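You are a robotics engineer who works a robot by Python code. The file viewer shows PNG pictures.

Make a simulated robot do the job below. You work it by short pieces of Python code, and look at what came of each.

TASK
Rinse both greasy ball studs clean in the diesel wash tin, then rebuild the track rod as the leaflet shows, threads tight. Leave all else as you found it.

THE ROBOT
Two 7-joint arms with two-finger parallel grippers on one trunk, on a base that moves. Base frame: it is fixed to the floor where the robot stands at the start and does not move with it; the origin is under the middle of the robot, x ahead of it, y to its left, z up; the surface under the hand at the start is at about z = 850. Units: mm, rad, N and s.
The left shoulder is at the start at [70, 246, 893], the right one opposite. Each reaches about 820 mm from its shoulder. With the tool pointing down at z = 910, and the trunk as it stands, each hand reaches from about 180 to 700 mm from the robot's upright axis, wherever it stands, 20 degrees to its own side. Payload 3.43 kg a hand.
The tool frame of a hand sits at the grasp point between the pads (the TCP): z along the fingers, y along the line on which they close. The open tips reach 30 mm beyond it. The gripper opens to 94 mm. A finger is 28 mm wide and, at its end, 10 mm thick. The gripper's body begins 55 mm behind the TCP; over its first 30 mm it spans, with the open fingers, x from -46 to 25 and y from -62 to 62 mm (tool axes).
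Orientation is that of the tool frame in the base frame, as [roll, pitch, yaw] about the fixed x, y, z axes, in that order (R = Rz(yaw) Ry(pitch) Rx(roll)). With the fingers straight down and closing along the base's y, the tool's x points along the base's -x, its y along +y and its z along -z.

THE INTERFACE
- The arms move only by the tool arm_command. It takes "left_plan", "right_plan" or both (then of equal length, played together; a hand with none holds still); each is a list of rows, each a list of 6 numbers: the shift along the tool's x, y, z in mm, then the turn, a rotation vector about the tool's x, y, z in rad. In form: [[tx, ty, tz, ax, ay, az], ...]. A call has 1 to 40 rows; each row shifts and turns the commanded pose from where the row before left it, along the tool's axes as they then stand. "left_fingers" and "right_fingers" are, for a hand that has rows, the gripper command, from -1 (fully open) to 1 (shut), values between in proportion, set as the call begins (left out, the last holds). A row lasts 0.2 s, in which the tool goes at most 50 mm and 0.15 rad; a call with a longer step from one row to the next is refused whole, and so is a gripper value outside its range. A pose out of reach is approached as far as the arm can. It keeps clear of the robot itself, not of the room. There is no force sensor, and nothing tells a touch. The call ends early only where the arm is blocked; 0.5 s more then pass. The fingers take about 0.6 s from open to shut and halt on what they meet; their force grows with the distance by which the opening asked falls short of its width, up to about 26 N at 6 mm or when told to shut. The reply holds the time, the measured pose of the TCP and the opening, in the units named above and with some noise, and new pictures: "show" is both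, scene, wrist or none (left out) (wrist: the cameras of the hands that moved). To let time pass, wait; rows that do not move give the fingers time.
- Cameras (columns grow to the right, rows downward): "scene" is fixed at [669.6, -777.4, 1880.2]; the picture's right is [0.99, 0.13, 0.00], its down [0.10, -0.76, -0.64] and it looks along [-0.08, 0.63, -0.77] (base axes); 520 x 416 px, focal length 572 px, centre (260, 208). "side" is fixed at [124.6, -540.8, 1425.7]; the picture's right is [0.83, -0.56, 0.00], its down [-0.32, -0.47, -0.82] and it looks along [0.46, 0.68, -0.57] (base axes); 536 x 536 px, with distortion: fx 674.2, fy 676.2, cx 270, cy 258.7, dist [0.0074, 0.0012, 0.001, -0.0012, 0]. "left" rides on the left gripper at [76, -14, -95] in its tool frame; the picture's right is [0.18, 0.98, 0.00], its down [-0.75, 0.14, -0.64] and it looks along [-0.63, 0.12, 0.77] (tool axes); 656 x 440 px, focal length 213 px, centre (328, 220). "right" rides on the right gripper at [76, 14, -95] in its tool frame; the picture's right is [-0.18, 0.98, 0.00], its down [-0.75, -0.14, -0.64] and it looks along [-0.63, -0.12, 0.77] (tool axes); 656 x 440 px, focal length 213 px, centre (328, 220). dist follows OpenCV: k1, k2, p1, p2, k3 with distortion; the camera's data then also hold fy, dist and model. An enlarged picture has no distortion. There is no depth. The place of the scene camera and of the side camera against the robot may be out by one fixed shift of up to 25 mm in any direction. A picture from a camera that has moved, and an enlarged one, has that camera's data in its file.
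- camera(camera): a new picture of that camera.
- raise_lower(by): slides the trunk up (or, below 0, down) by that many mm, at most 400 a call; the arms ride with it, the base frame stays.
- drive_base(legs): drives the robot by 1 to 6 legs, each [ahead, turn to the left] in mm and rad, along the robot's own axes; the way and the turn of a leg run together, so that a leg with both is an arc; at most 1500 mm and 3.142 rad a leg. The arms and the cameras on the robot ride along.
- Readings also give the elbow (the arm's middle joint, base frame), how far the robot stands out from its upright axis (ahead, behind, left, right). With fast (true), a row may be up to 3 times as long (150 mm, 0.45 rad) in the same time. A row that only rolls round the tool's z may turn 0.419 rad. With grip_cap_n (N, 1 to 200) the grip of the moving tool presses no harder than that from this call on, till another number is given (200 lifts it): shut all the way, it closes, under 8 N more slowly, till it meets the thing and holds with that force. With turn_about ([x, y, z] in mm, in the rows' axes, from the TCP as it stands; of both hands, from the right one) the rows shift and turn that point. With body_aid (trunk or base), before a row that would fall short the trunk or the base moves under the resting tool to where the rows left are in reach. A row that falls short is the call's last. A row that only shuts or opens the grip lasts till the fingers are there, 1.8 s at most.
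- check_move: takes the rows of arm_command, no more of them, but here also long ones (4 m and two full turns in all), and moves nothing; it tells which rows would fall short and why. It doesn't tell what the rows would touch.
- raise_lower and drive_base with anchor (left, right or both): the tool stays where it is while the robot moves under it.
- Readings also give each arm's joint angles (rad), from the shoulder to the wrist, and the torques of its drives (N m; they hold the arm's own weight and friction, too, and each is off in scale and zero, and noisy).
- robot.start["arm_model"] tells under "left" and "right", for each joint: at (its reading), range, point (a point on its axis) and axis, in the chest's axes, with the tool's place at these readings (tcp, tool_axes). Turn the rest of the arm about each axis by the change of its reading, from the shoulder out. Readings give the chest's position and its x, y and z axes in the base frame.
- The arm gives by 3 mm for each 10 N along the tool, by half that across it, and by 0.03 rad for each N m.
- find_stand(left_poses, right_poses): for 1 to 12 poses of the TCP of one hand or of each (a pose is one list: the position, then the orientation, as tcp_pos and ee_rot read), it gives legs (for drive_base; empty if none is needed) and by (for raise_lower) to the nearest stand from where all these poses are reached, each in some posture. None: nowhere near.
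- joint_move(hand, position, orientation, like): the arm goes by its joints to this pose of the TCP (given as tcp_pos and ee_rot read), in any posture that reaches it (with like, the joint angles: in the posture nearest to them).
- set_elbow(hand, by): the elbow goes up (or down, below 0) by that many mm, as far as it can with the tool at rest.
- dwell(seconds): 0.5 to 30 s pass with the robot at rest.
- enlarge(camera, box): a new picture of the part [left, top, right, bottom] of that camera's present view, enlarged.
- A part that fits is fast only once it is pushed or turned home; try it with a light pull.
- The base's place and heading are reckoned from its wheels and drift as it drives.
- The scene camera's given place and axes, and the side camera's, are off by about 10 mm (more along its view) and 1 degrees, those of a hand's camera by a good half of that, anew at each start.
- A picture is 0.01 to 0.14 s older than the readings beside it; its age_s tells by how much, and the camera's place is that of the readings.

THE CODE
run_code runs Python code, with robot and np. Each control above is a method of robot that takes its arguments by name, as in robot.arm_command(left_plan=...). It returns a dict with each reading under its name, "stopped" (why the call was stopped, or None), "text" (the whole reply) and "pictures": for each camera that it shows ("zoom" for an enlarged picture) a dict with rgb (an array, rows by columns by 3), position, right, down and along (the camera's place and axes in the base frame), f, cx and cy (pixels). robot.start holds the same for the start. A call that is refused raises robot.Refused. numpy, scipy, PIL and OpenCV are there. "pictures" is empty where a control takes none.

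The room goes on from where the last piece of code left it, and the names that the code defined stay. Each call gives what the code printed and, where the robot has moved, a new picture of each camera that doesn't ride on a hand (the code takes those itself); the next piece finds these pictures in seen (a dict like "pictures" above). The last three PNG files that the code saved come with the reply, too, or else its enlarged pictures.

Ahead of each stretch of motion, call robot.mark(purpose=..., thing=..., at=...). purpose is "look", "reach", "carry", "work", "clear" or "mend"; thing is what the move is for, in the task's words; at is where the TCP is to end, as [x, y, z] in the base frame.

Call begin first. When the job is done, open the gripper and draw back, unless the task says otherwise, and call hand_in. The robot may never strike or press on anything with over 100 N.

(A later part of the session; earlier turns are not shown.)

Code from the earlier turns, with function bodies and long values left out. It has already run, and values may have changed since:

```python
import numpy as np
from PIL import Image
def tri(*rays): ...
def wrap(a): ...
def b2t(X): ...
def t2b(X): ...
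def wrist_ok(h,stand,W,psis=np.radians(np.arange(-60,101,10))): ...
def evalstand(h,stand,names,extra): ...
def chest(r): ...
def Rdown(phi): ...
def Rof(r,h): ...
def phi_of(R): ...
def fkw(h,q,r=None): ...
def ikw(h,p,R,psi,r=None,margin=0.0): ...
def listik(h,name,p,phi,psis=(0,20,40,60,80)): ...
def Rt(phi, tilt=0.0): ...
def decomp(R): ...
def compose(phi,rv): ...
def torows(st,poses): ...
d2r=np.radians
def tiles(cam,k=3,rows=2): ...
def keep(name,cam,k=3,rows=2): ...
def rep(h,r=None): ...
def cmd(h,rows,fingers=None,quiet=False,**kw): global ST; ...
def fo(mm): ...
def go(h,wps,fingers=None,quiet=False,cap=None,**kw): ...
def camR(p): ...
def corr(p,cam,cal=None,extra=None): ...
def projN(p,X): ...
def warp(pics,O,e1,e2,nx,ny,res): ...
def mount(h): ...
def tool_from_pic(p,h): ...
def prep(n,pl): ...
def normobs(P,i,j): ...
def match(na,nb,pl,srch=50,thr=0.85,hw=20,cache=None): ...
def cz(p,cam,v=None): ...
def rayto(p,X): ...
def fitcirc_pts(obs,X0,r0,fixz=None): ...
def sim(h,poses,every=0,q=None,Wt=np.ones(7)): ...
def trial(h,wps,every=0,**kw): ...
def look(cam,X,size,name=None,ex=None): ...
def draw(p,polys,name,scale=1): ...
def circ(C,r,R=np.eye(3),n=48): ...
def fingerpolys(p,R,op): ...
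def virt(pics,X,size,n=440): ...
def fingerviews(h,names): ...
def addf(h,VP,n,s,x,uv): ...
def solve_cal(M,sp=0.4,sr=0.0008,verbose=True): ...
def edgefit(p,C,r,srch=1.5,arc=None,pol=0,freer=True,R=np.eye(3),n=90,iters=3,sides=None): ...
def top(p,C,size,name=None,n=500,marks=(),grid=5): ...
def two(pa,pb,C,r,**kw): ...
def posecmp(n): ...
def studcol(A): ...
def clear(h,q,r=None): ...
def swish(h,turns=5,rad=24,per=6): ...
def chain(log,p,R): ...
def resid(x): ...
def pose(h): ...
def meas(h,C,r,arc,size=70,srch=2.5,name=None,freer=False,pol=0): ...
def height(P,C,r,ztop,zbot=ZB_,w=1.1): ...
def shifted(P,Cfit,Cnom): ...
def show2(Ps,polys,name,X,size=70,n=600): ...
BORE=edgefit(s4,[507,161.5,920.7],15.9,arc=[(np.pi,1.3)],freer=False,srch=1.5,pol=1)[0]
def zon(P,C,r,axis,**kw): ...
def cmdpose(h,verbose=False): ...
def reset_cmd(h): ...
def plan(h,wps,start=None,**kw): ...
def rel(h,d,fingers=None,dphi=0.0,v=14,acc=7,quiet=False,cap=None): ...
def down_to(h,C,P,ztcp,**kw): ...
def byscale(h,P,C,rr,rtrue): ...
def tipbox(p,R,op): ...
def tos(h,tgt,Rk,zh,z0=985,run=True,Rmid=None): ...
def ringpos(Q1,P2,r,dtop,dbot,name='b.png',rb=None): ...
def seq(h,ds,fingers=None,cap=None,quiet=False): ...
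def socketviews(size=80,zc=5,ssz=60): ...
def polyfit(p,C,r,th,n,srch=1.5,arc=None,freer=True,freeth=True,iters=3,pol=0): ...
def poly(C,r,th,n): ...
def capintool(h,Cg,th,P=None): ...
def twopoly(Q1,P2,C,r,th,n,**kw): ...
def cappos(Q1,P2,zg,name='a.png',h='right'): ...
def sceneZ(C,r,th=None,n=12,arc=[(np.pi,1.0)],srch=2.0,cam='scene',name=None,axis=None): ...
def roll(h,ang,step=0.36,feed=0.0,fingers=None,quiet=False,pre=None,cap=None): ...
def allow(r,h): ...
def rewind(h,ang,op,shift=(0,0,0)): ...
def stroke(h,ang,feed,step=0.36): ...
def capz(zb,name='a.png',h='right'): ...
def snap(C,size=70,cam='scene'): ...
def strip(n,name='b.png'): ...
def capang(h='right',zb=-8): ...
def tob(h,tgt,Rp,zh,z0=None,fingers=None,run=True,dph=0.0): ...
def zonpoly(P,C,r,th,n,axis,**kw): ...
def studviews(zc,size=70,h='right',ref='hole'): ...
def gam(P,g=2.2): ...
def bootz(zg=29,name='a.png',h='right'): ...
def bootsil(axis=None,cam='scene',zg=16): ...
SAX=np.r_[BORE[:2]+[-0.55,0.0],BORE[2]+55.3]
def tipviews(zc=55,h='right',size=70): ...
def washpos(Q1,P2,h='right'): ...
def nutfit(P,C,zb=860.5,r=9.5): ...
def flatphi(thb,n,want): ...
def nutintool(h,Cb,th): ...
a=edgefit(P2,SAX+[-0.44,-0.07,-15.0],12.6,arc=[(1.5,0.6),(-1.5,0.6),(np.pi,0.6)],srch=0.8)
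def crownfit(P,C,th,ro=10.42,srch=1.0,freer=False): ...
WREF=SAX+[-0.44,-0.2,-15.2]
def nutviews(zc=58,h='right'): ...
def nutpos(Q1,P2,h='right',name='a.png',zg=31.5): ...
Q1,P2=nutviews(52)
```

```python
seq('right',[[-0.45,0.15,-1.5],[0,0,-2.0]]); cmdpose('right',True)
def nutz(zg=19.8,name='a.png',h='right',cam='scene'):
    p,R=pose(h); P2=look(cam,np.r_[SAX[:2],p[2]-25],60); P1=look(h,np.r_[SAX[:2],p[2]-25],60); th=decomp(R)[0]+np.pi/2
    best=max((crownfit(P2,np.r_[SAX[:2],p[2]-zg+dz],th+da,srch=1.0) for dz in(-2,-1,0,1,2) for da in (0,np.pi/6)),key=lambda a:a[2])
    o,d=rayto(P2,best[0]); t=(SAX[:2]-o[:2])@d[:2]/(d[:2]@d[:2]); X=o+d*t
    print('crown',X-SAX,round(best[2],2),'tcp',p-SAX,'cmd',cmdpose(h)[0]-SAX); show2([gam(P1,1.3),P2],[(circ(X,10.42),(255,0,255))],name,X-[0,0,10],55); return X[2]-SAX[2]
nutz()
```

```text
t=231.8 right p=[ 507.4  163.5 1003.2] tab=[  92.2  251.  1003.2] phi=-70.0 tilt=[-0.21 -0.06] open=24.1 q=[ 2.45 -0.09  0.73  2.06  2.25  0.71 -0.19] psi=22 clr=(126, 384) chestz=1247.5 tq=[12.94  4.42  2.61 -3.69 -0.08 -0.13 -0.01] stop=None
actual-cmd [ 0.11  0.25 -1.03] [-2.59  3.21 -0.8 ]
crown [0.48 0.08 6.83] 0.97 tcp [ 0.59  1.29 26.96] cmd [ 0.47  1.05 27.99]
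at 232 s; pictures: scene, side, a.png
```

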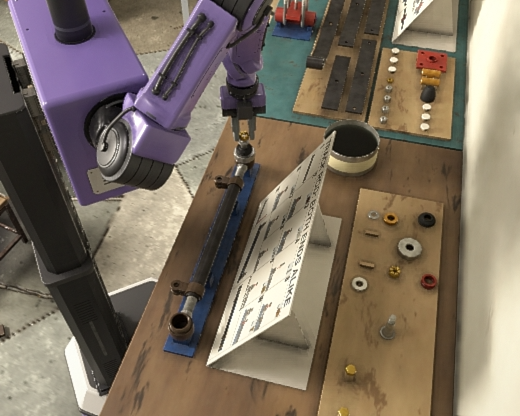

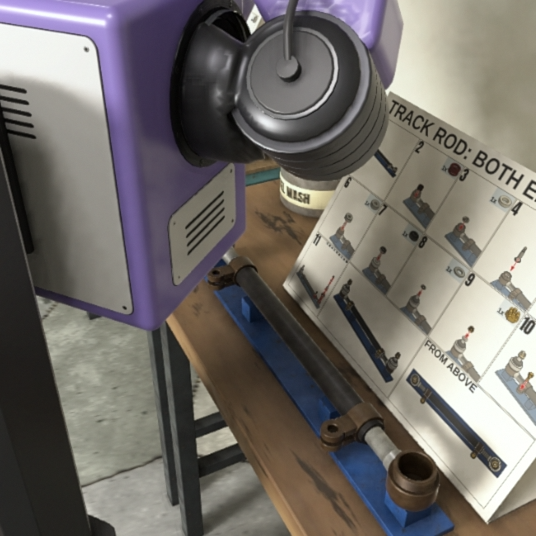

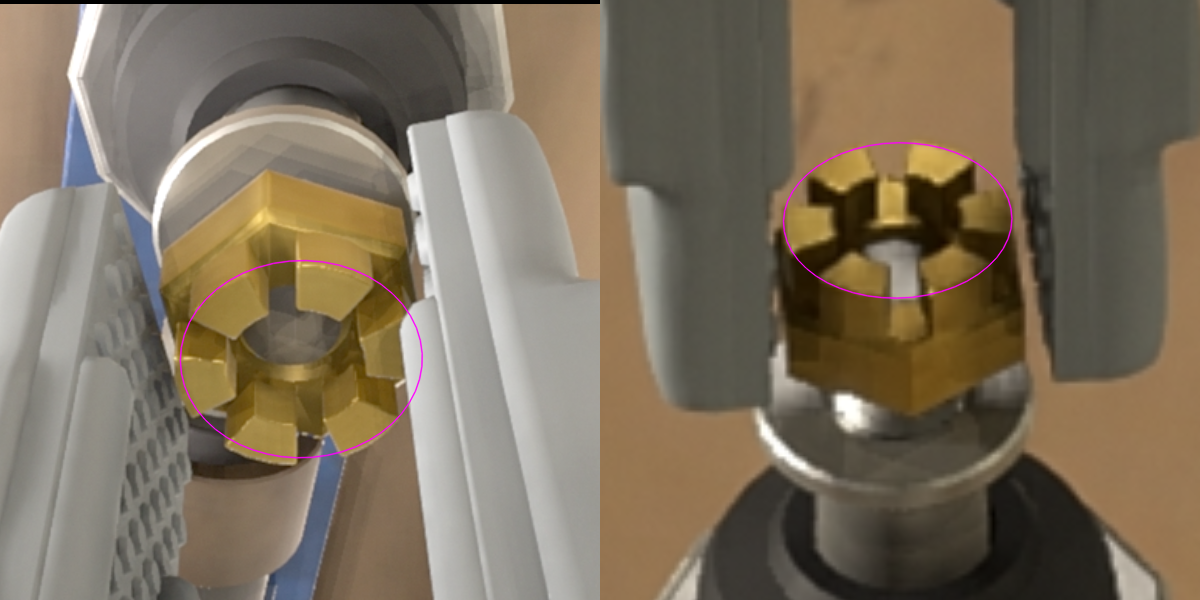

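```python
seq('right',[[-0.35,0,-1.5],[0,0,-2.0]]); cmdpose('right',True); zn=nutz()
```

```text
t=232.4 right p=[ 507.5  164.1 1001.6] tab=[  92.2  251.6 1001.6] phi=-70.0 tilt=[-0.09 -0.06] open=24.1 q=[ 2.45 -0.09  0.73  2.06  2.25  0.7  -0.18] psi=22 clr=(126, 386) chestz=1247.8 tq=[10.44  3.02  2.16 -2.75 -0.03 -0.25 -0.06] stop=None
actual-cmd [0.2  0.37 1.56] [-1.23  1.15  1.04]
crown [0.09 0.01 5.63] 0.97 tcp [ 0.33  1.43 26.06] cmd [ 0.13  1.06 24.5 ]
at 232 s; pictures: scene, side, a.png
```

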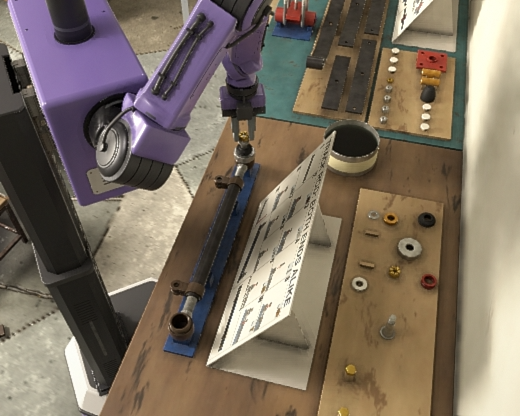

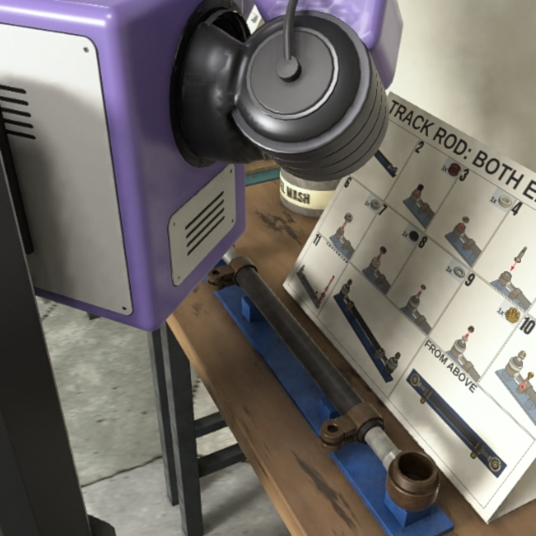

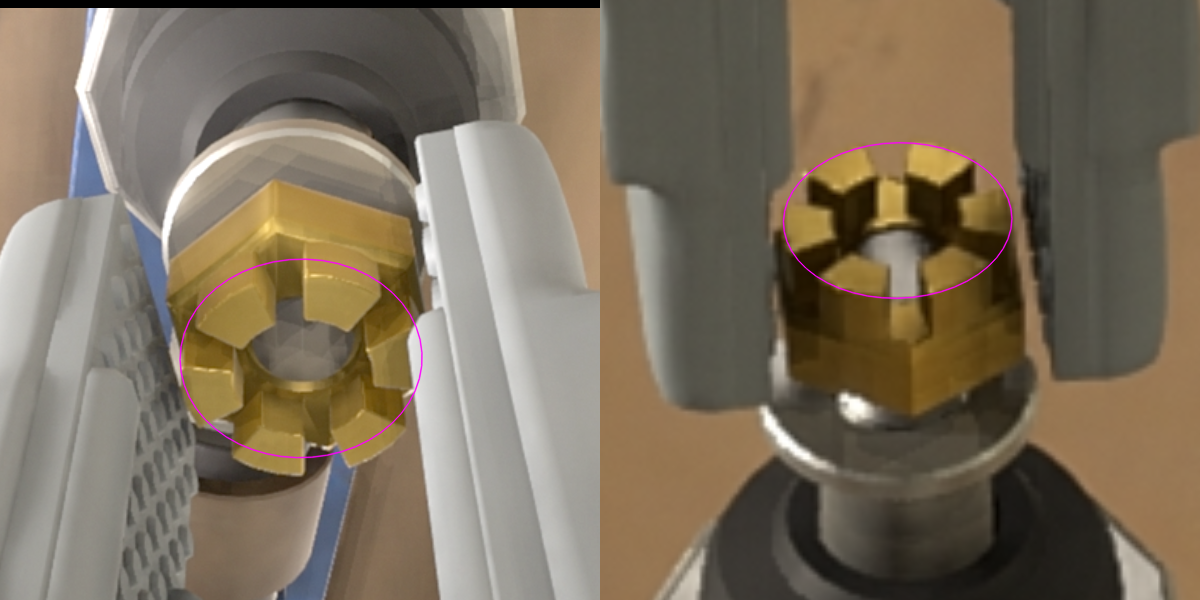

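```python
robot.mark(purpose='work',thing='screw the castle nut tight on the left stud',at=[506.8,162.5,995])
r=roll('right',d2r(155),step=0.3,feed=0.7); cmdpose('right',True); z1=nutz(); print('advance',zn-z1)
if zn-z1>0.35:
    r=rewind('right',d2r(300),35,(0.0,-0.5,1.2)); print(allow(r,'right')); cmdpose('right',True); nutz(19,'b.png')
```

```text
t=235.3 right p=[ 508.2  160.2 1000.6] tab=[  93.4  247.8 1000.6] phi=135.3 tilt=[0.03 0.46] open=24.1 q=[ 2.49 -0.14  0.71  2.06  2.35  0.67  2.47] psi=18 clr=(104, 399) chestz=1246.3 tq=[ 9.86  4.5   4.65 -4.37  0.32 -1.29 -0.01] stop=None
actual-cmd [ 1.65 -2.38  0.24] [-7.36 -5.18  4.62]
crown [-0.11 -0.02  0.94] 1.0 tcp [ 1.79 -1.35 24.04] cmd [ 0.14  1.02 23.79]
advance 4.689456572377594
t=239.3 right p=[506.5 163.4 998.9] tab=[ 91.3 250.8 998.9] phi=75.1 tilt=[0.09 0.06] open=35.3 q=[ 2.15  0.18  0.93  2.07  1.66  1.04 -2.5 ] psi=47 clr=(107, 299) chestz=1246.7 tq=[13.13  2.03  5.98 -2.8   0.12  0.11 -0.01] stop=None
[5.934, -0.349]
actual-cmd [-0.12  0.57 -1.92] [0.8  1.72 0.45]
crown [-0.52 -0.08  0.97] 1.0 tcp [ 0.01  1.1  23.06] cmd [ 0.13  0.53 24.98]
at 239 s; pictures: scene, side, a.png, b.png
```

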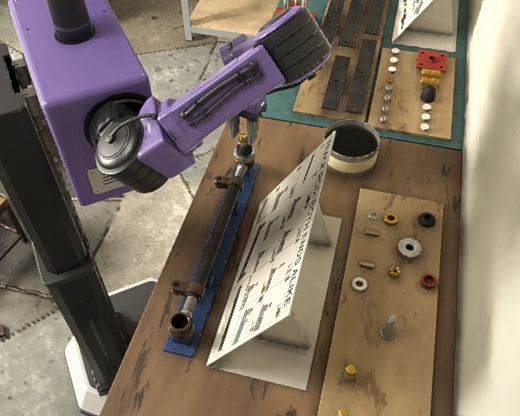

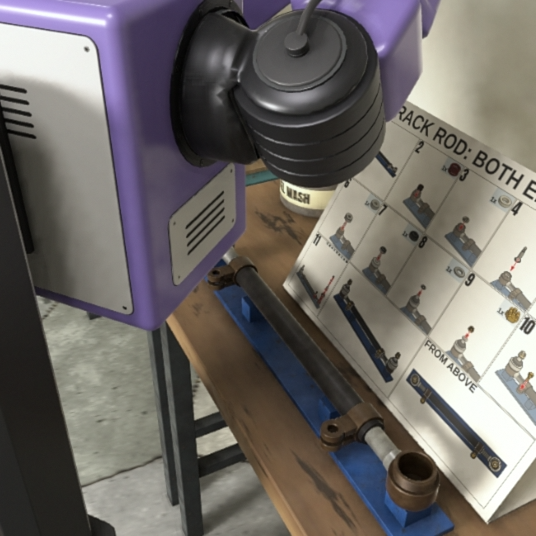

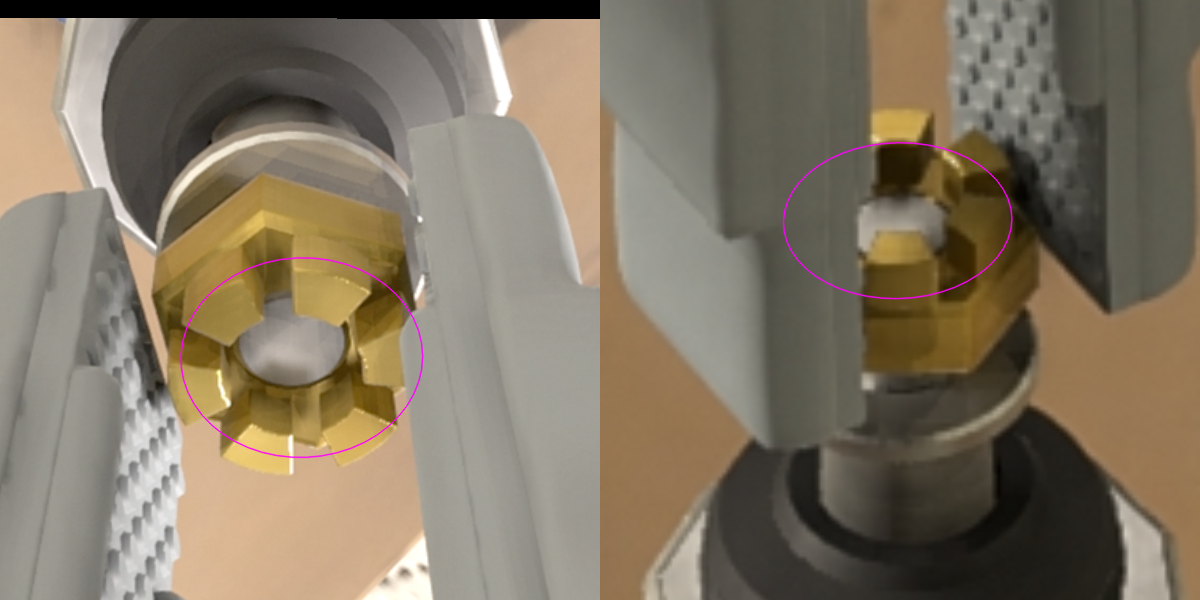

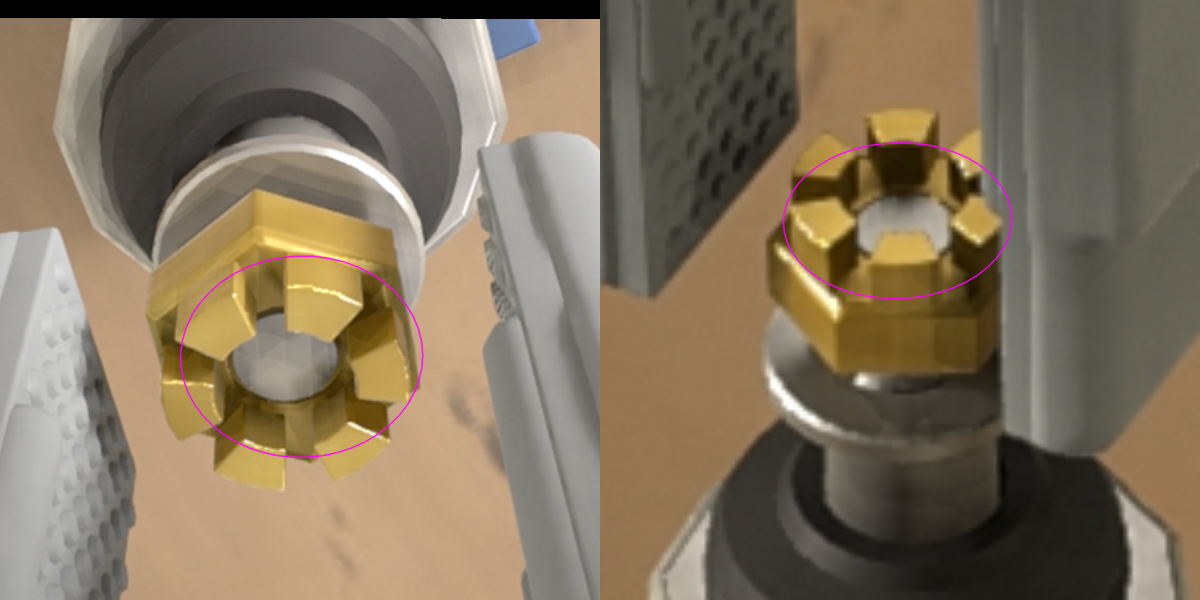

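```python
def nutmeas(zb,h='right',cam='scene',name='a.png'):
    """zb: expected height of the hexagon's lower edge over the stud tip"""
    p,R=pose(h); th=decomp(R)[0]+np.pi/2; C=SAX+[0,0,zb]
    P2=look(cam,C+[0,0,7],60); P1=look(h,C+[0,0,7],55); pp,Rr=tool_from_pic(P1['raw'],h); G1=gam(P1,1.3)
    b=max((crownfit(P2,C+[0,0,12.7+dz],th,srch=0.7) for dz in(-0.7,0,0.7)),key=lambda a:a[2])
    o,d=rayto(P2,b[0]); t=(SAX[:2]-o[:2])@d[:2]/(d[:2]@d[:2]); X=o+d*t; C=np.r_[SAX[:2],X[2]-12.7]
    hb=max((polyfit(G1,C+[dx,dy,0],11.0,th,6,arc=[(np.pi,1.0)],srch=1.0,freer=False) for dx in (-1,0,1) for dy in (-1,0,1)),key=lambda a:a[3])
    cf=crownfit(G1,hb[0]+[0,0,12.7],hb[2],srch=0.8); o=np.array(P1['position']); f=lambda Y:(Y+(Y-o)*(p[2]-pp[2]-0.7)/(o[2]-Y[2])-pp)
    ang=round(np.degrees((hb[2]-decomp(Rr)[0]-np.pi/2+np.pi/6)%(np.pi/3)-np.pi/6),1)
    print('hex edge z',round(C[2]-SAX[2],2),round(b[2],2),'| nut-tcp (base) hex',f(hb[0]),round(hb[3],2),'crown',f(cf[0]),round(cf[2],2),'angle vs hand',ang,'abs',round(np.degrees(hb[2])%60,1),'| tcp',p-SAX,'cmd',cmdpose(h)[0]-SAX)
    ims=[draw(virt([G1],C+[0,0,5],50,500),[(poly(*hb[:3],6),(0,255,255)),(circ(cf[0],10.42),(255,0,255))],'tmp.jpg'),draw(virt([P2],SAX+[0,0,-6],50,500),[(circ(X,10.42),(255,0,255))],'tmp.jpg')]
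    Image.fromarray(np.hstack(ims)).save(name); return C[2]-SAX[2],(f(hb[0])+f(cf[0]))/2,ang
zn,dn,ang=nutmeas(-7.6)
```

```text
hex edge z -7.61 0.73 | nut-tcp (base) hex [  0.28  -1.53 -29.97] 1.0 crown [  0.23  -1.51 -17.27] 1.0 angle vs hand -0.1 abs 38.3 | tcp [ 0.01  1.1  23.06] cmd [ 0.13  0.53 24.98]
at 239 s; pictures: a.png
```

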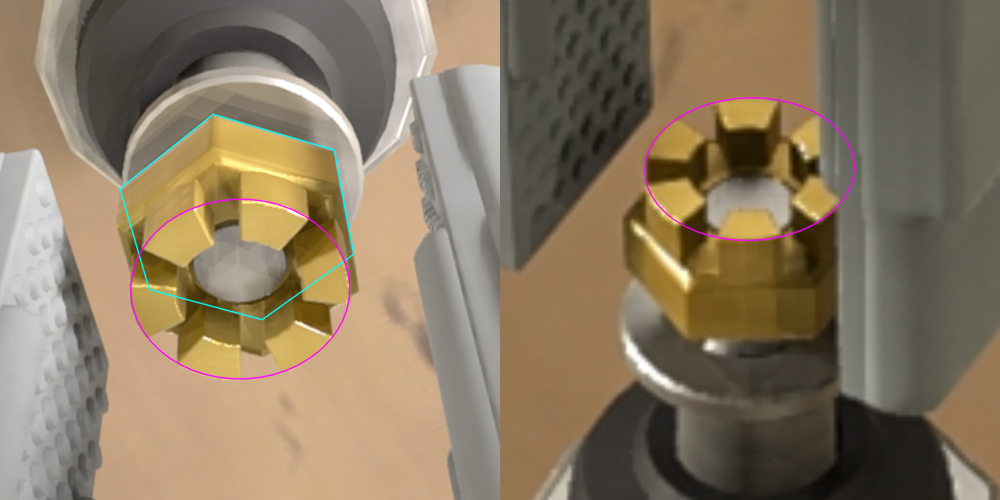

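```python
seq('right',[[0.15,-1.0,1.5]],quiet=True)
for k in range(2):
    r=stroke('right',d2r(300),1.2); cmdpose('right',True)
    r2=rewind('right',d2r(300),35); z2,dn,ang=nutmeas(zn-1.2,name='ab'[k]+'.png'); print('advance',zn-z2); adv=zn-z2; zn=z2
    if adv<0.8 or abs(ang)>4: break
```

```text
t=244.3 right p=[508.1 162.  999.5] tab=[ 93.1 249.6 999.5] phi=135.1 tilt=[0.09 0.  ] open=24.3 q=[ 2.47 -0.11  0.71  2.07  2.3   0.67  2.5 ] psi=20 clr=(104, 393) chestz=1246.4 tq=[12.34  4.51  2.63 -3.63  0.14 -0.24 -0.09] stop=None
actual-cmd [ 0.72  0.32 -1.63] [-0.58  1.56 -0.31]
t=248.0 right p=[505.8 163.2 999.6] tab=[ 90.6 250.5 999.6] phi=75.4 tilt=[-0.09  0.23] open=35.4 q=[ 2.15  0.18  0.93  2.06  1.65  1.05 -2.52] psi=48 clr=(107, 299) chestz=1247.1 tq=[12.92  1.75  6.06 -2.72  0.12  0.1  -0.06] stop=None
hex edge z -9.17 1.0 | nut-tcp (base) hex [  0.36  -1.64 -32.42] 0.97 crown [  0.41  -1.43 -19.72] 1.0 angle vs hand -0.4 abs 38.4 | tcp [-0.65  1.08 23.95] cmd [ 0.27 -0.48 25.23]
advance 1.5560986657566218
t=252.5 right p=[507.1 160.9 999. ] tab=[ 92.2 248.4 999. ] phi=134.9 tilt=[-0.09 -0.23] open=24.7 q=[ 2.44 -0.09  0.73  2.07  2.24  0.68  2.55] psi=22 clr=(104, 384) chestz=1246.8 tq=[11.7   3.39  2.3  -2.77  0.15  0.6  -0.02] stop=None
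actual-cmd [-0.13  0.19 -1.47] [ 5.54  2.16 -2.93]
t=256.3 right p=[507.  161.  998.5] tab=[ 92.1 248.5 998.5] phi=75.3 tilt=[ 0.15 -0.23] open=35.3 q=[ 2.15  0.18  0.93  2.07  1.64  1.04 -2.5 ] psi=48 clr=(105, 298) chestz=1246.2 tq=[14.07  2.66  5.68 -2.44  0.18  0.07 -0.04] stop=None
hex edge z -10.71 1.0 | nut-tcp (base) hex [  0.39  -0.86 -32.34] 0.97 crown [  0.51  -0.55 -19.64] 1.0 angle vs hand -0.6 abs 38.1 | tcp [-0.11 -0.45 22.33] cmd [ 0.27 -0.5  24.02]
advance 1.542757206701367
at 256 s; pictures: scene, side, a.png, b.png
```

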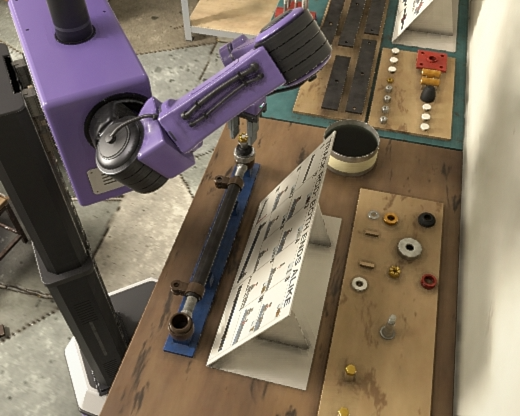

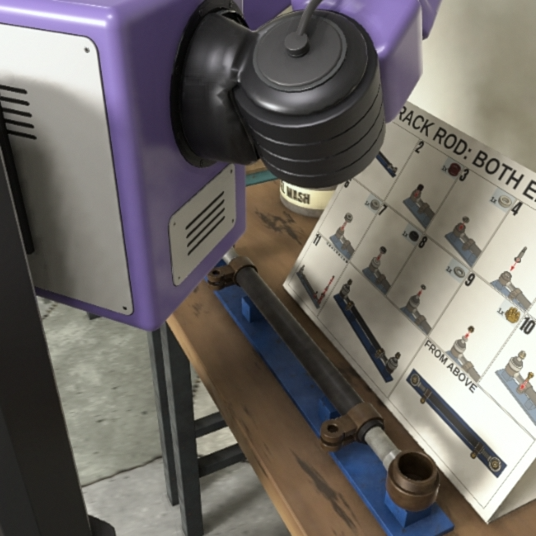

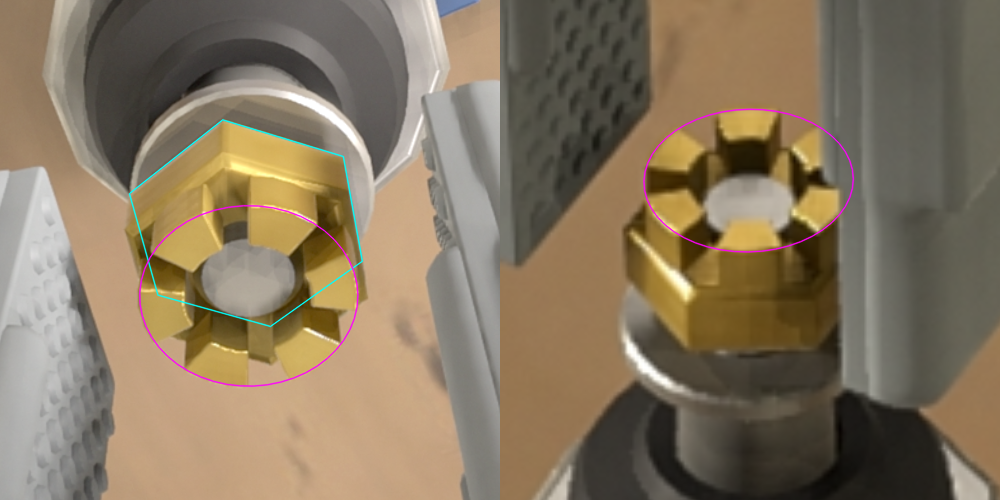

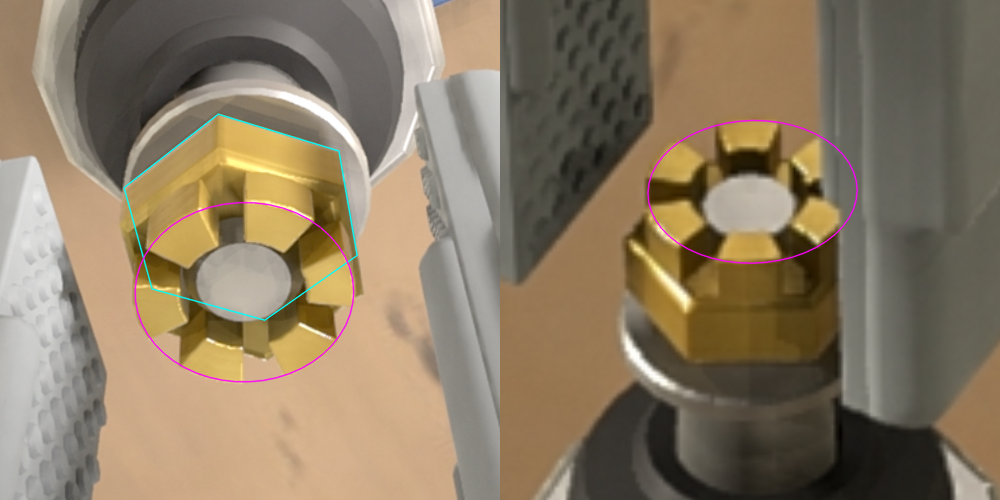

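```python
import inspect
robot.mark(purpose='work',thing='castle nut',at=[507,161,997])
r=stroke('right',d2r(300),1.4)
print(r['right_joint torques'] if 'right_joint torques' in r else [k for k in r if 'right' in k])
print(r['text'][:1500])
```

```text
t=260.8 right p=[507.2 162.7 998.4] tab=[ 92.1 250.2 998.4] phi=135.3 tilt=[ 0.03 -0.  ] open=24.1 q=[ 2.42 -0.08  0.73  2.07  2.19  0.7   2.56] psi=24 clr=(104, 379) chestz=1248.3 tq=[12.81  4.03  3.12 -3.56  0.1  -0.02 -0.01] stop=None
[12.81, 4.03, 3.12, -3.56, 0.1, -0.02, -0.01]
t: 260.8
left_tcp_pos: [344.4, 558.1, 1448.4]
left_ee_rot: [3.141, 0.0, -2.597]
left_opening: 93.9
left_joint angles: [2.96, -0.058, -0.62, 1.21, 0.988, -2.285, 0.264]
left_joint torques: [9.63, -4.03, -0.95, -7.46, -0.05, -0.15, 0.03]
left_elbow: [203.2, 276.6, 1530.7]
right_tcp_pos: [507.2, 162.7, 998.4]
right_ee_rot: [3.141, 0.0, -0.895]
right_opening: 24.1
right_joint angles: [2.424, -0.077, 0.733, 2.068, 2.194, 0.703, 2.559]
right_joint torques: [12.81, 4.03, 3.12, -3.56, 0.1, -0.02, -0.01]
right_elbow: [547.4, -42.4, 1448.9]
right joints allow a turn about the tool's z of: [0.698, -5.585]
trunk travel left (down, up): [-828.0, 12.0]
robot x, y, heading: [204.9, -11.1, 0.543]
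stands out: [466.0, 272.0, 476.0, 309.0]
chest position: [202.3, -12.2, 1248.3]
chest axes: [[0.855, 0.5186, 0.0], [-0.5186, 0.855, -0.0002], [-0.0001, 0.0002, 1.0]]
at 261 s; pictures: scene, side
```

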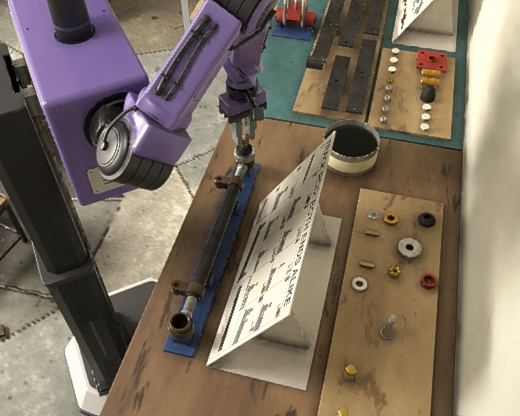

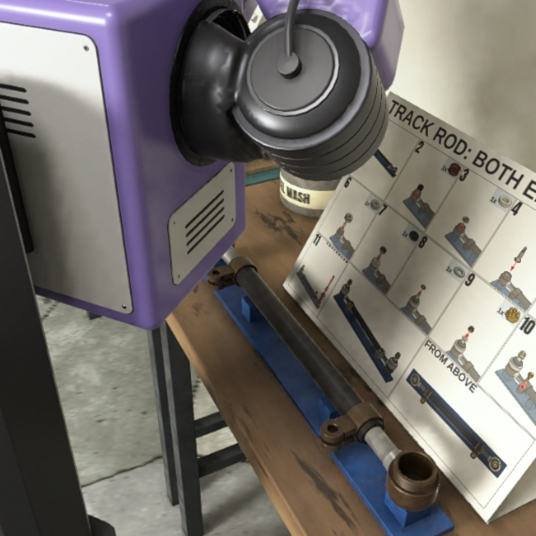

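```python
r=rewind('right',d2r(300),35); z2,dn,ang=nutmeas(zn-1.5); zn=z2
```

```text
t=264.5 right p=[507.4 163.1 998.3] tab=[ 92.2 250.6 998.3] phi=75.3 tilt=[ 0.26 -0.11] open=35.0 q=[ 2.14  0.19  0.93  2.07  1.63  1.05 -2.51] psi=48 clr=(104, 296) chestz=1247.9 tq=[13.5   1.72  5.87 -2.48  0.   -0.03 -0.05] stop=None
hex edge z -12.0 0.93 | nut-tcp (base) hex [ -0.33  -0.75 -32.49] 1.0 crown [ -0.44  -0.82 -19.79] 1.0 angle vs hand -0.4 abs 38.4 | tcp [ 0.33 -0.21 21.19] cmd [ 0.27 -0.49 22.62]
at 264 s; pictures: scene, side, a.png
```

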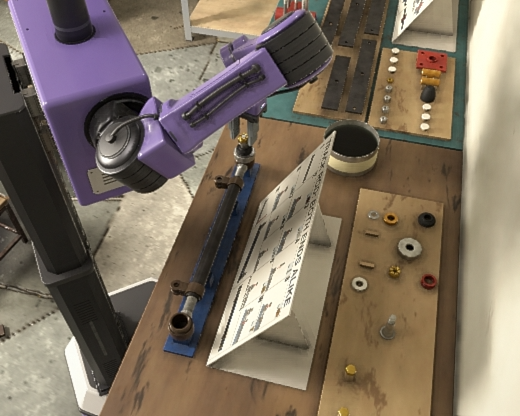

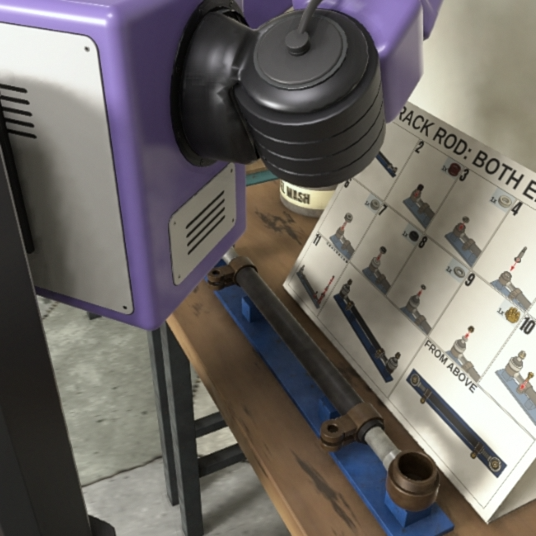

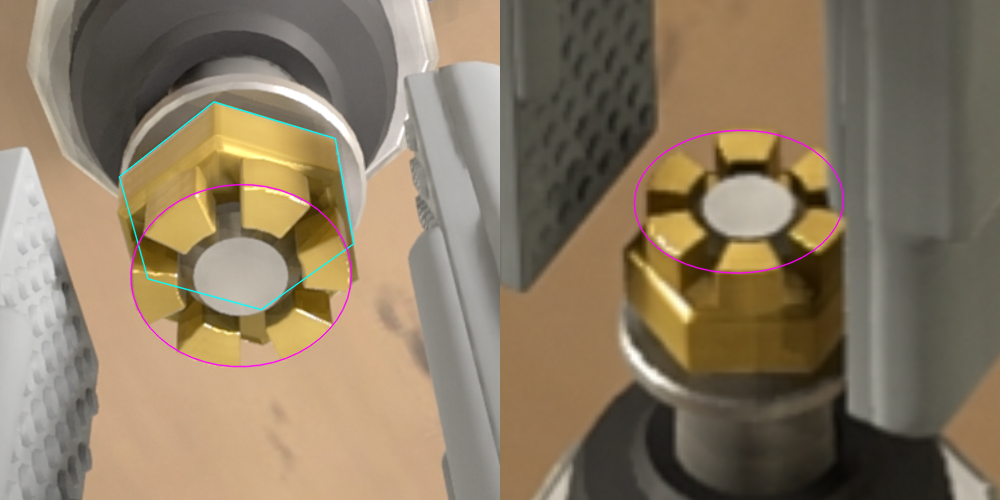

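```python
r=stroke('right',d2r(300),1.4); print(r['right_joint torques'])
P2=look('scene',SAX+[0,0,-6],50); P1=look('right',SAX+[0,0,-6],50)
Image.fromarray(np.hstack([virt([gam(P1,1.3)],SAX+[0,0,-6],50,500)['rgb'],virt([P2],SAX+[0,0,-6],50,500)['rgb']])).save('a.png')
```

```text
t=269.0 right p=[507.6 162.  994.8] tab=[ 92.6 249.6 994.8] phi=135.1 tilt=[0.09 0.  ] open=24.2 q=[ 2.4  -0.05  0.75  2.07  2.13  0.73  2.6 ] psi=26 clr=(103, 370) chestz=1247.9 tq=[12.27  3.8   3.17 -3.64  0.1   0.02 -0.04] stop=None
[12.27, 3.8, 3.17, -3.64, 0.1, 0.02, -0.04]
at 269 s; pictures: scene, side, a.png
```

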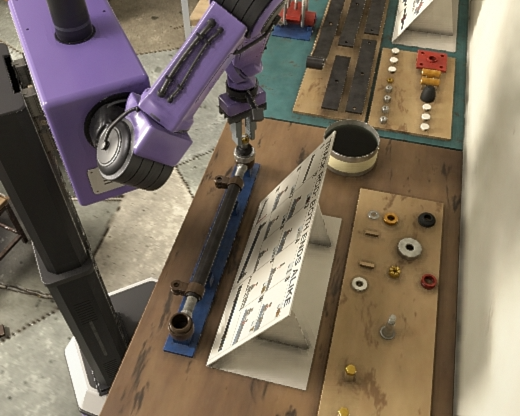

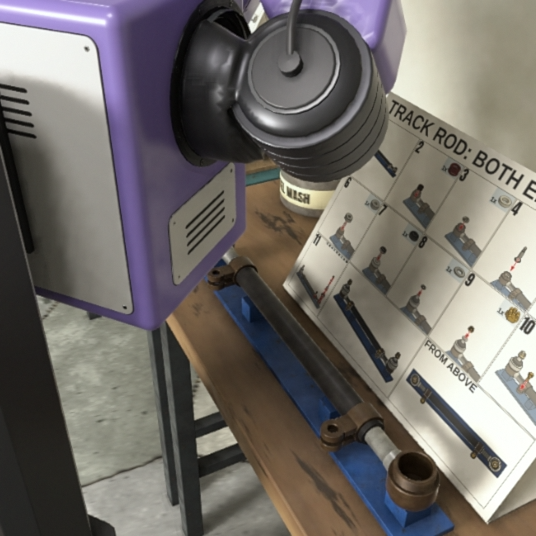

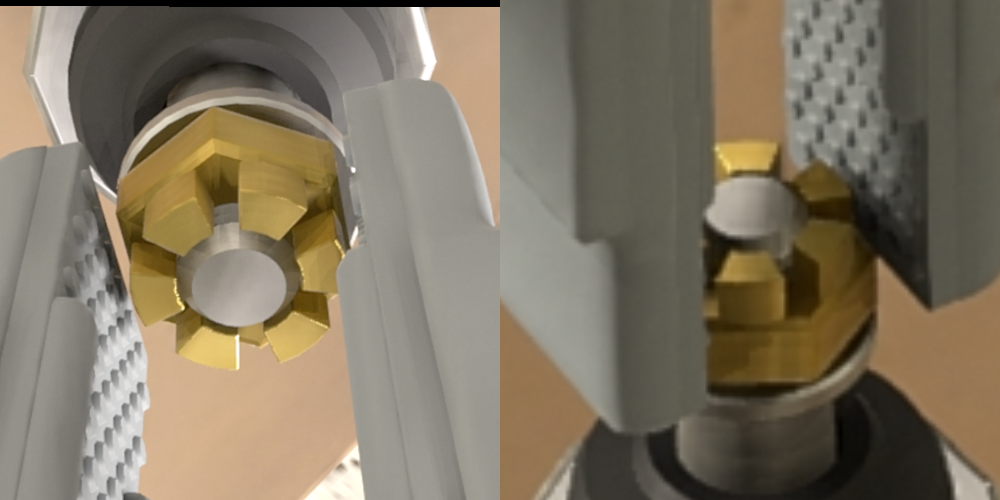

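```python
r=rewind('right',d2r(300),35); z2,dn,ang=nutmeas(zn-1.4); zn=z2
```

```text
t=272.7 right p=[506.6 162.7 995.5] tab=[ 91.5 250.1 995.5] phi=75.6 tilt=[ 0.09 -0.  ] open=35.5 q=[ 2.14  0.18  0.93  2.07  1.64  1.04 -2.51] psi=48 clr=(105, 297) chestz=1245.8 tq=[13.45  2.48  5.59 -2.78 -0.01  0.   -0.07] stop=None
hex edge z -13.66 1.0 | nut-tcp (base) hex [  0.11  -0.52 -32.05] 1.0 crown [  0.11  -0.38 -19.35] 1.0 angle vs hand -0.8 abs 38.2 | tcp [ 0.39  0.39 19.1 ] cmd [ 0.26 -0.49 21.18]
at 273 s; pictures: scene, side, a.png
```

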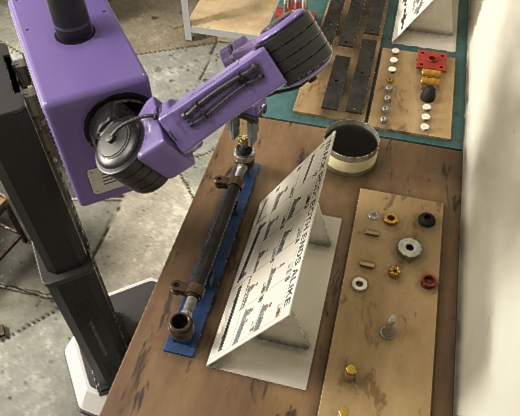

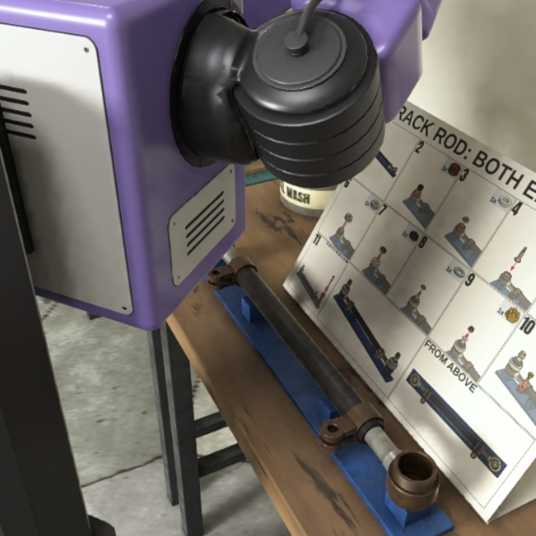

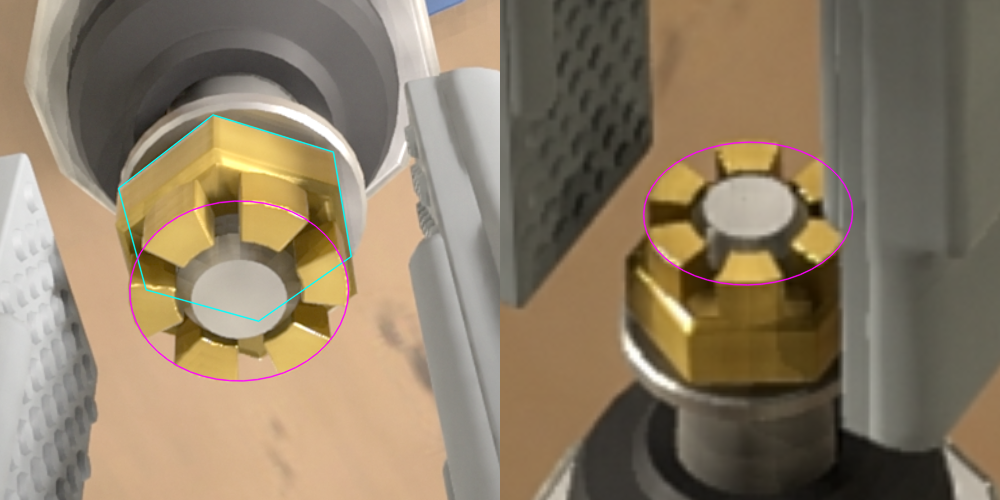

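```python
r=stroke('right',d2r(120),0.3); print(r['right_joint torques'])
P2=look('scene',SAX+[0,0,-6],50); P1=look('right',SAX+[0,0,-6],50)
Image.fromarray(np.hstack([virt([gam(P1,1.3)],SAX+[0,0,-6],50,500)['rgb'],virt([P2],SAX+[0,0,-6],50,500)['rgb']])).save('a.png'); cmdpose('right',True)
```

```text
t=275.6 right p=[506.8 162.9 995.4] tab=[ 91.7 250.4 995.4] phi=-45.0 tilt=[-0.03 -0.  ] open=22.1 q=[ 2.19  0.15  0.89  2.07  1.71  0.98 -0.41] psi=44 clr=(140, 307) chestz=1246.3 tq=[13.44  2.29  5.61 -3.08 -0.02 -0.02 -0.1 ] stop=None
[13.44, 2.29, 5.61, -3.08, -0.02, -0.02, -0.1]
actual-cmd [ 0.2   1.29 -2.03] [-0.1   0.35 -0.08]
at 276 s; pictures: scene, side, a.png
```

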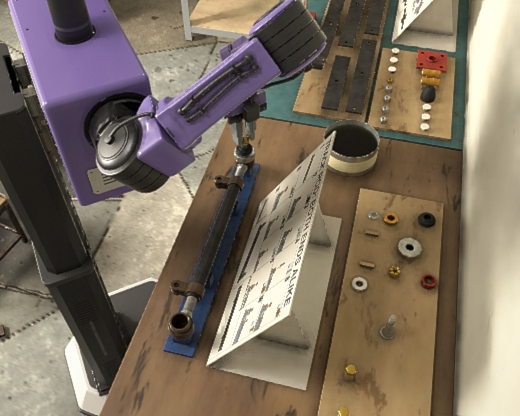

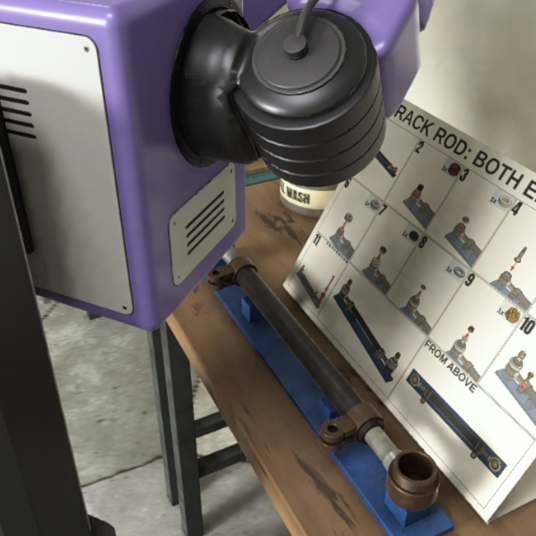

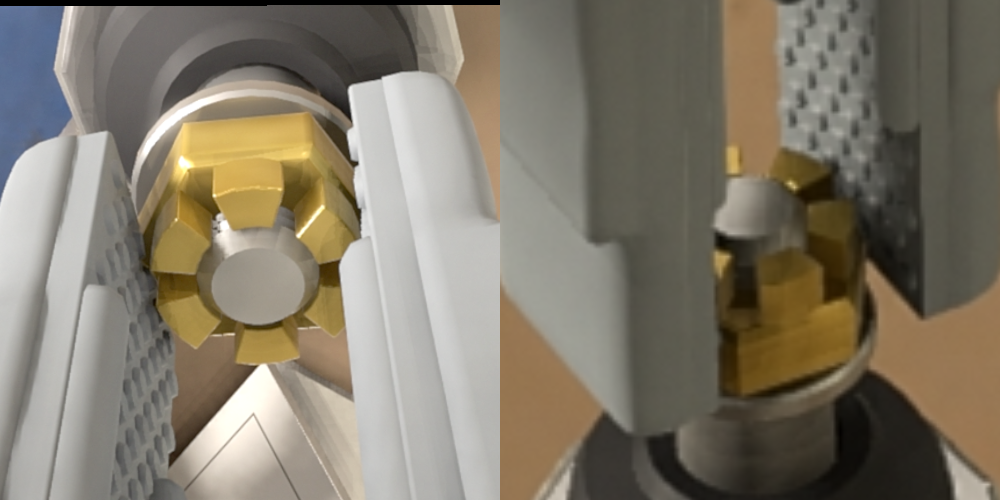

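```python
Pa=look('scene',SAX+[0,0,-6],50)
r=roll('right',d2r(20),step=0.2,fingers=1); print(r['right_joint torques'],r['right_opening'])
P2=look('scene',SAX+[0,0,-6],50); P1=look('right',SAX+[0,0,-6],50)
Image.fromarray(np.hstack([virt([gam(P1,1.3)],SAX+[0,0,-6],50,500)['rgb'],virt([Pa],SAX+[0,0,-6],50,500)['rgb'],virt([P2],SAX+[0,0,-6],50,500)['rgb']])).save('a.png'); cmdpose('right',True)
```

```text
t=276.5 right p=[507.8 161.7 995.8] tab=[ 92.8 249.3 995.8] phi=-63.9 tilt=[-0.09  0.  ] open=21.3 q=[ 2.19  0.14  0.89  2.07  1.72  0.98 -0.08] psi=44 clr=(128, 309) chestz=1246.2 tq=[13.79  2.29  4.62 -2.81  0.42  0.22  0.4 ] stop=None
[13.79, 2.29, 4.62, -2.81, 0.42, 0.22, 0.4] 21.3
actual-cmd [ 0.25  1.07 -1.95] [ 0.12  0.66 19.6 ]
at 277 s; pictures: scene, side, a.png
```

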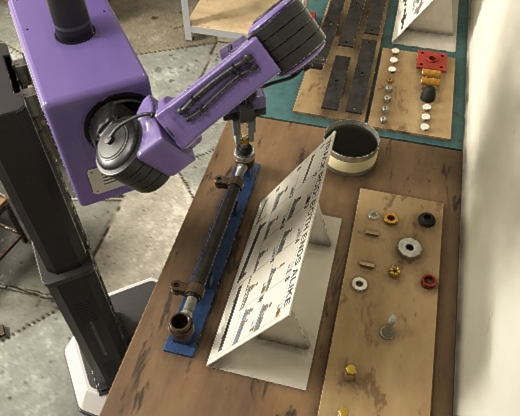

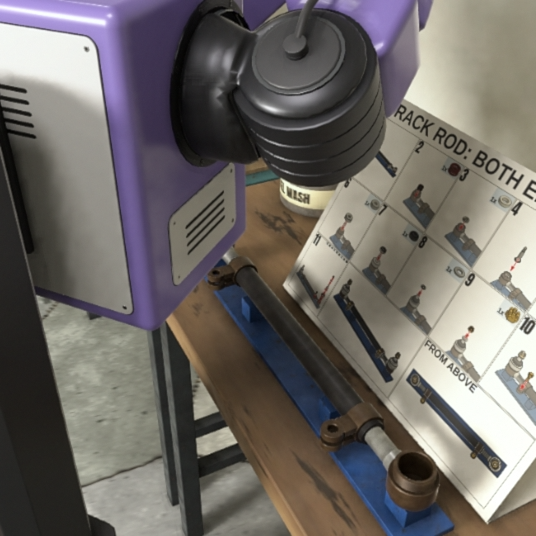

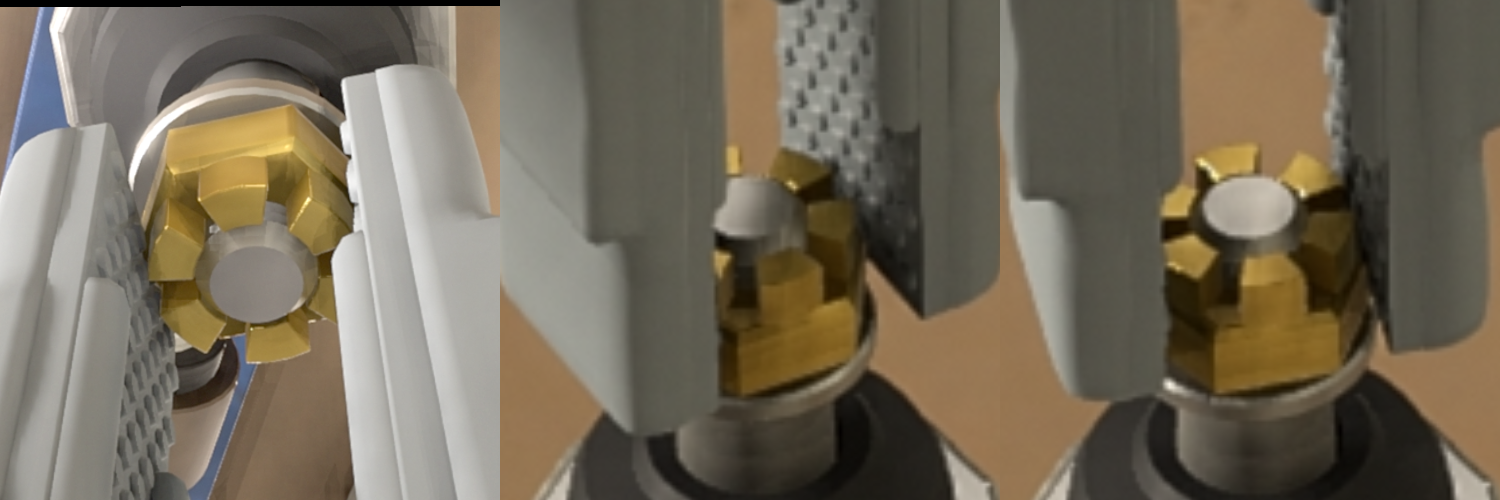

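```python
Pa=look('scene',SAX+[0,0,-6],50)
r=roll('right',d2r(15),step=0.2,fingers=1); print(r['right_joint torques'],r['right_opening'])
P2=look('scene',SAX+[0,0,-6],50); P1=look('right',SAX+[0,0,-6],50)
Image.fromarray(np.hstack([virt([gam(P1,1.3)],SAX+[0,0,-6],50,500)['rgb'],virt([Pa],SAX+[0,0,-6],50,500)['rgb'],virt([P2],SAX+[0,0,-6],50,500)['rgb']])).save('a.png'); cmdpose('right',True)
```

```text
t=277.5 right p=[507.1 162.5 994.5] tab=[ 92.  250.  994.5] phi=-78.9 tilt=[0.03 0.23] open=22.8 q=[2.21 0.13 0.87 2.07 1.74 0.95 0.19] psi=42 clr=(117, 311) chestz=1249.9 tq=[13.51  2.9   5.   -1.76  0.54  0.27  0.39] stop=None
[13.51, 2.9, 5.0, -1.76, 0.54, 0.27, 0.39] 22.8
actual-cmd [ 0.72  0.63 -1.29] [ 3.23 -0.59 17.33]
at 278 s; pictures: scene, side, a.png
```

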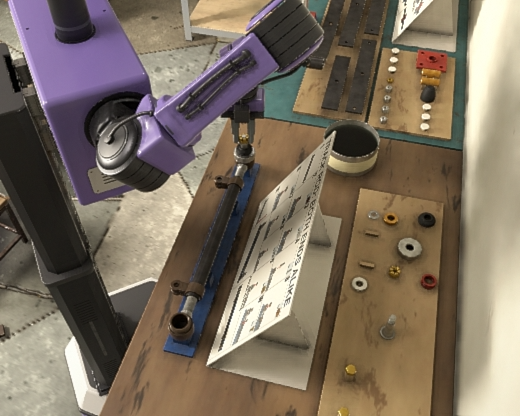

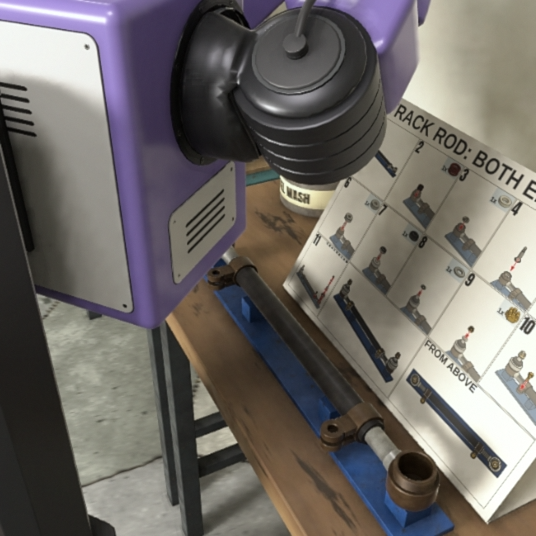

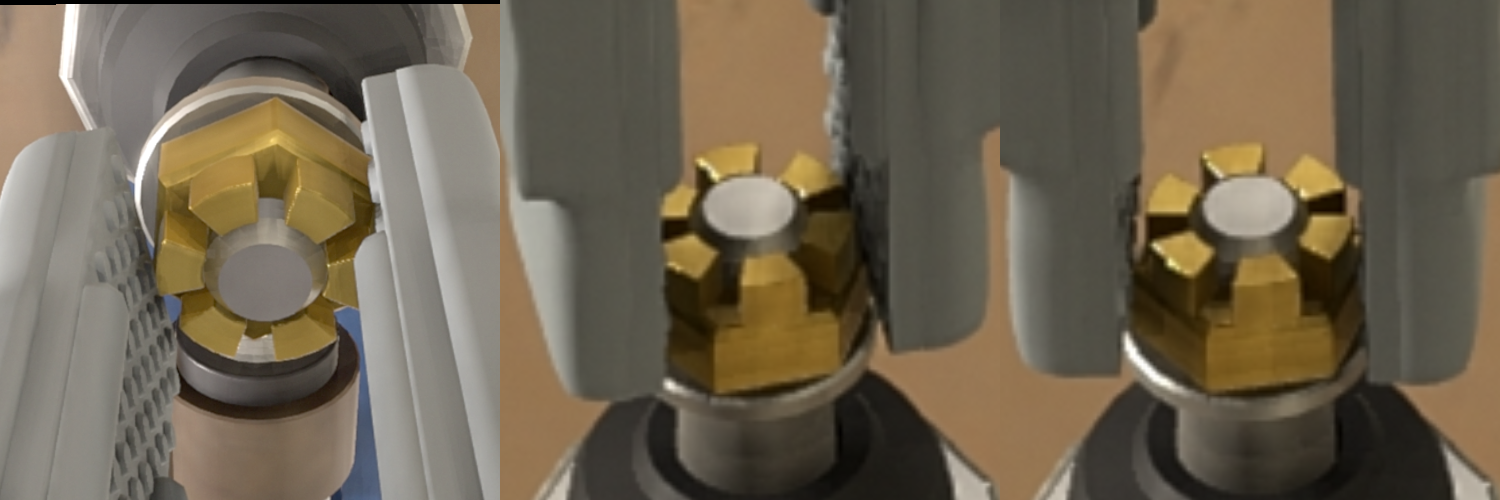

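```python
ims=[]
for X in [t2b([412,-212,880]),t2b([411,-289,880])]:
    P=look('scene',X,70); ims.append(virt([P],X,70,500)['rgb'])
Image.fromarray(np.hstack(ims)).save('a.png')
z=robot.enlarge(camera='side',box=[470,300,536,420]); Image.fromarray(z['pictures']['zoom']['rgb']).save('b.png')
```

```text
at 278 s; pictures: a.png, b.png
```

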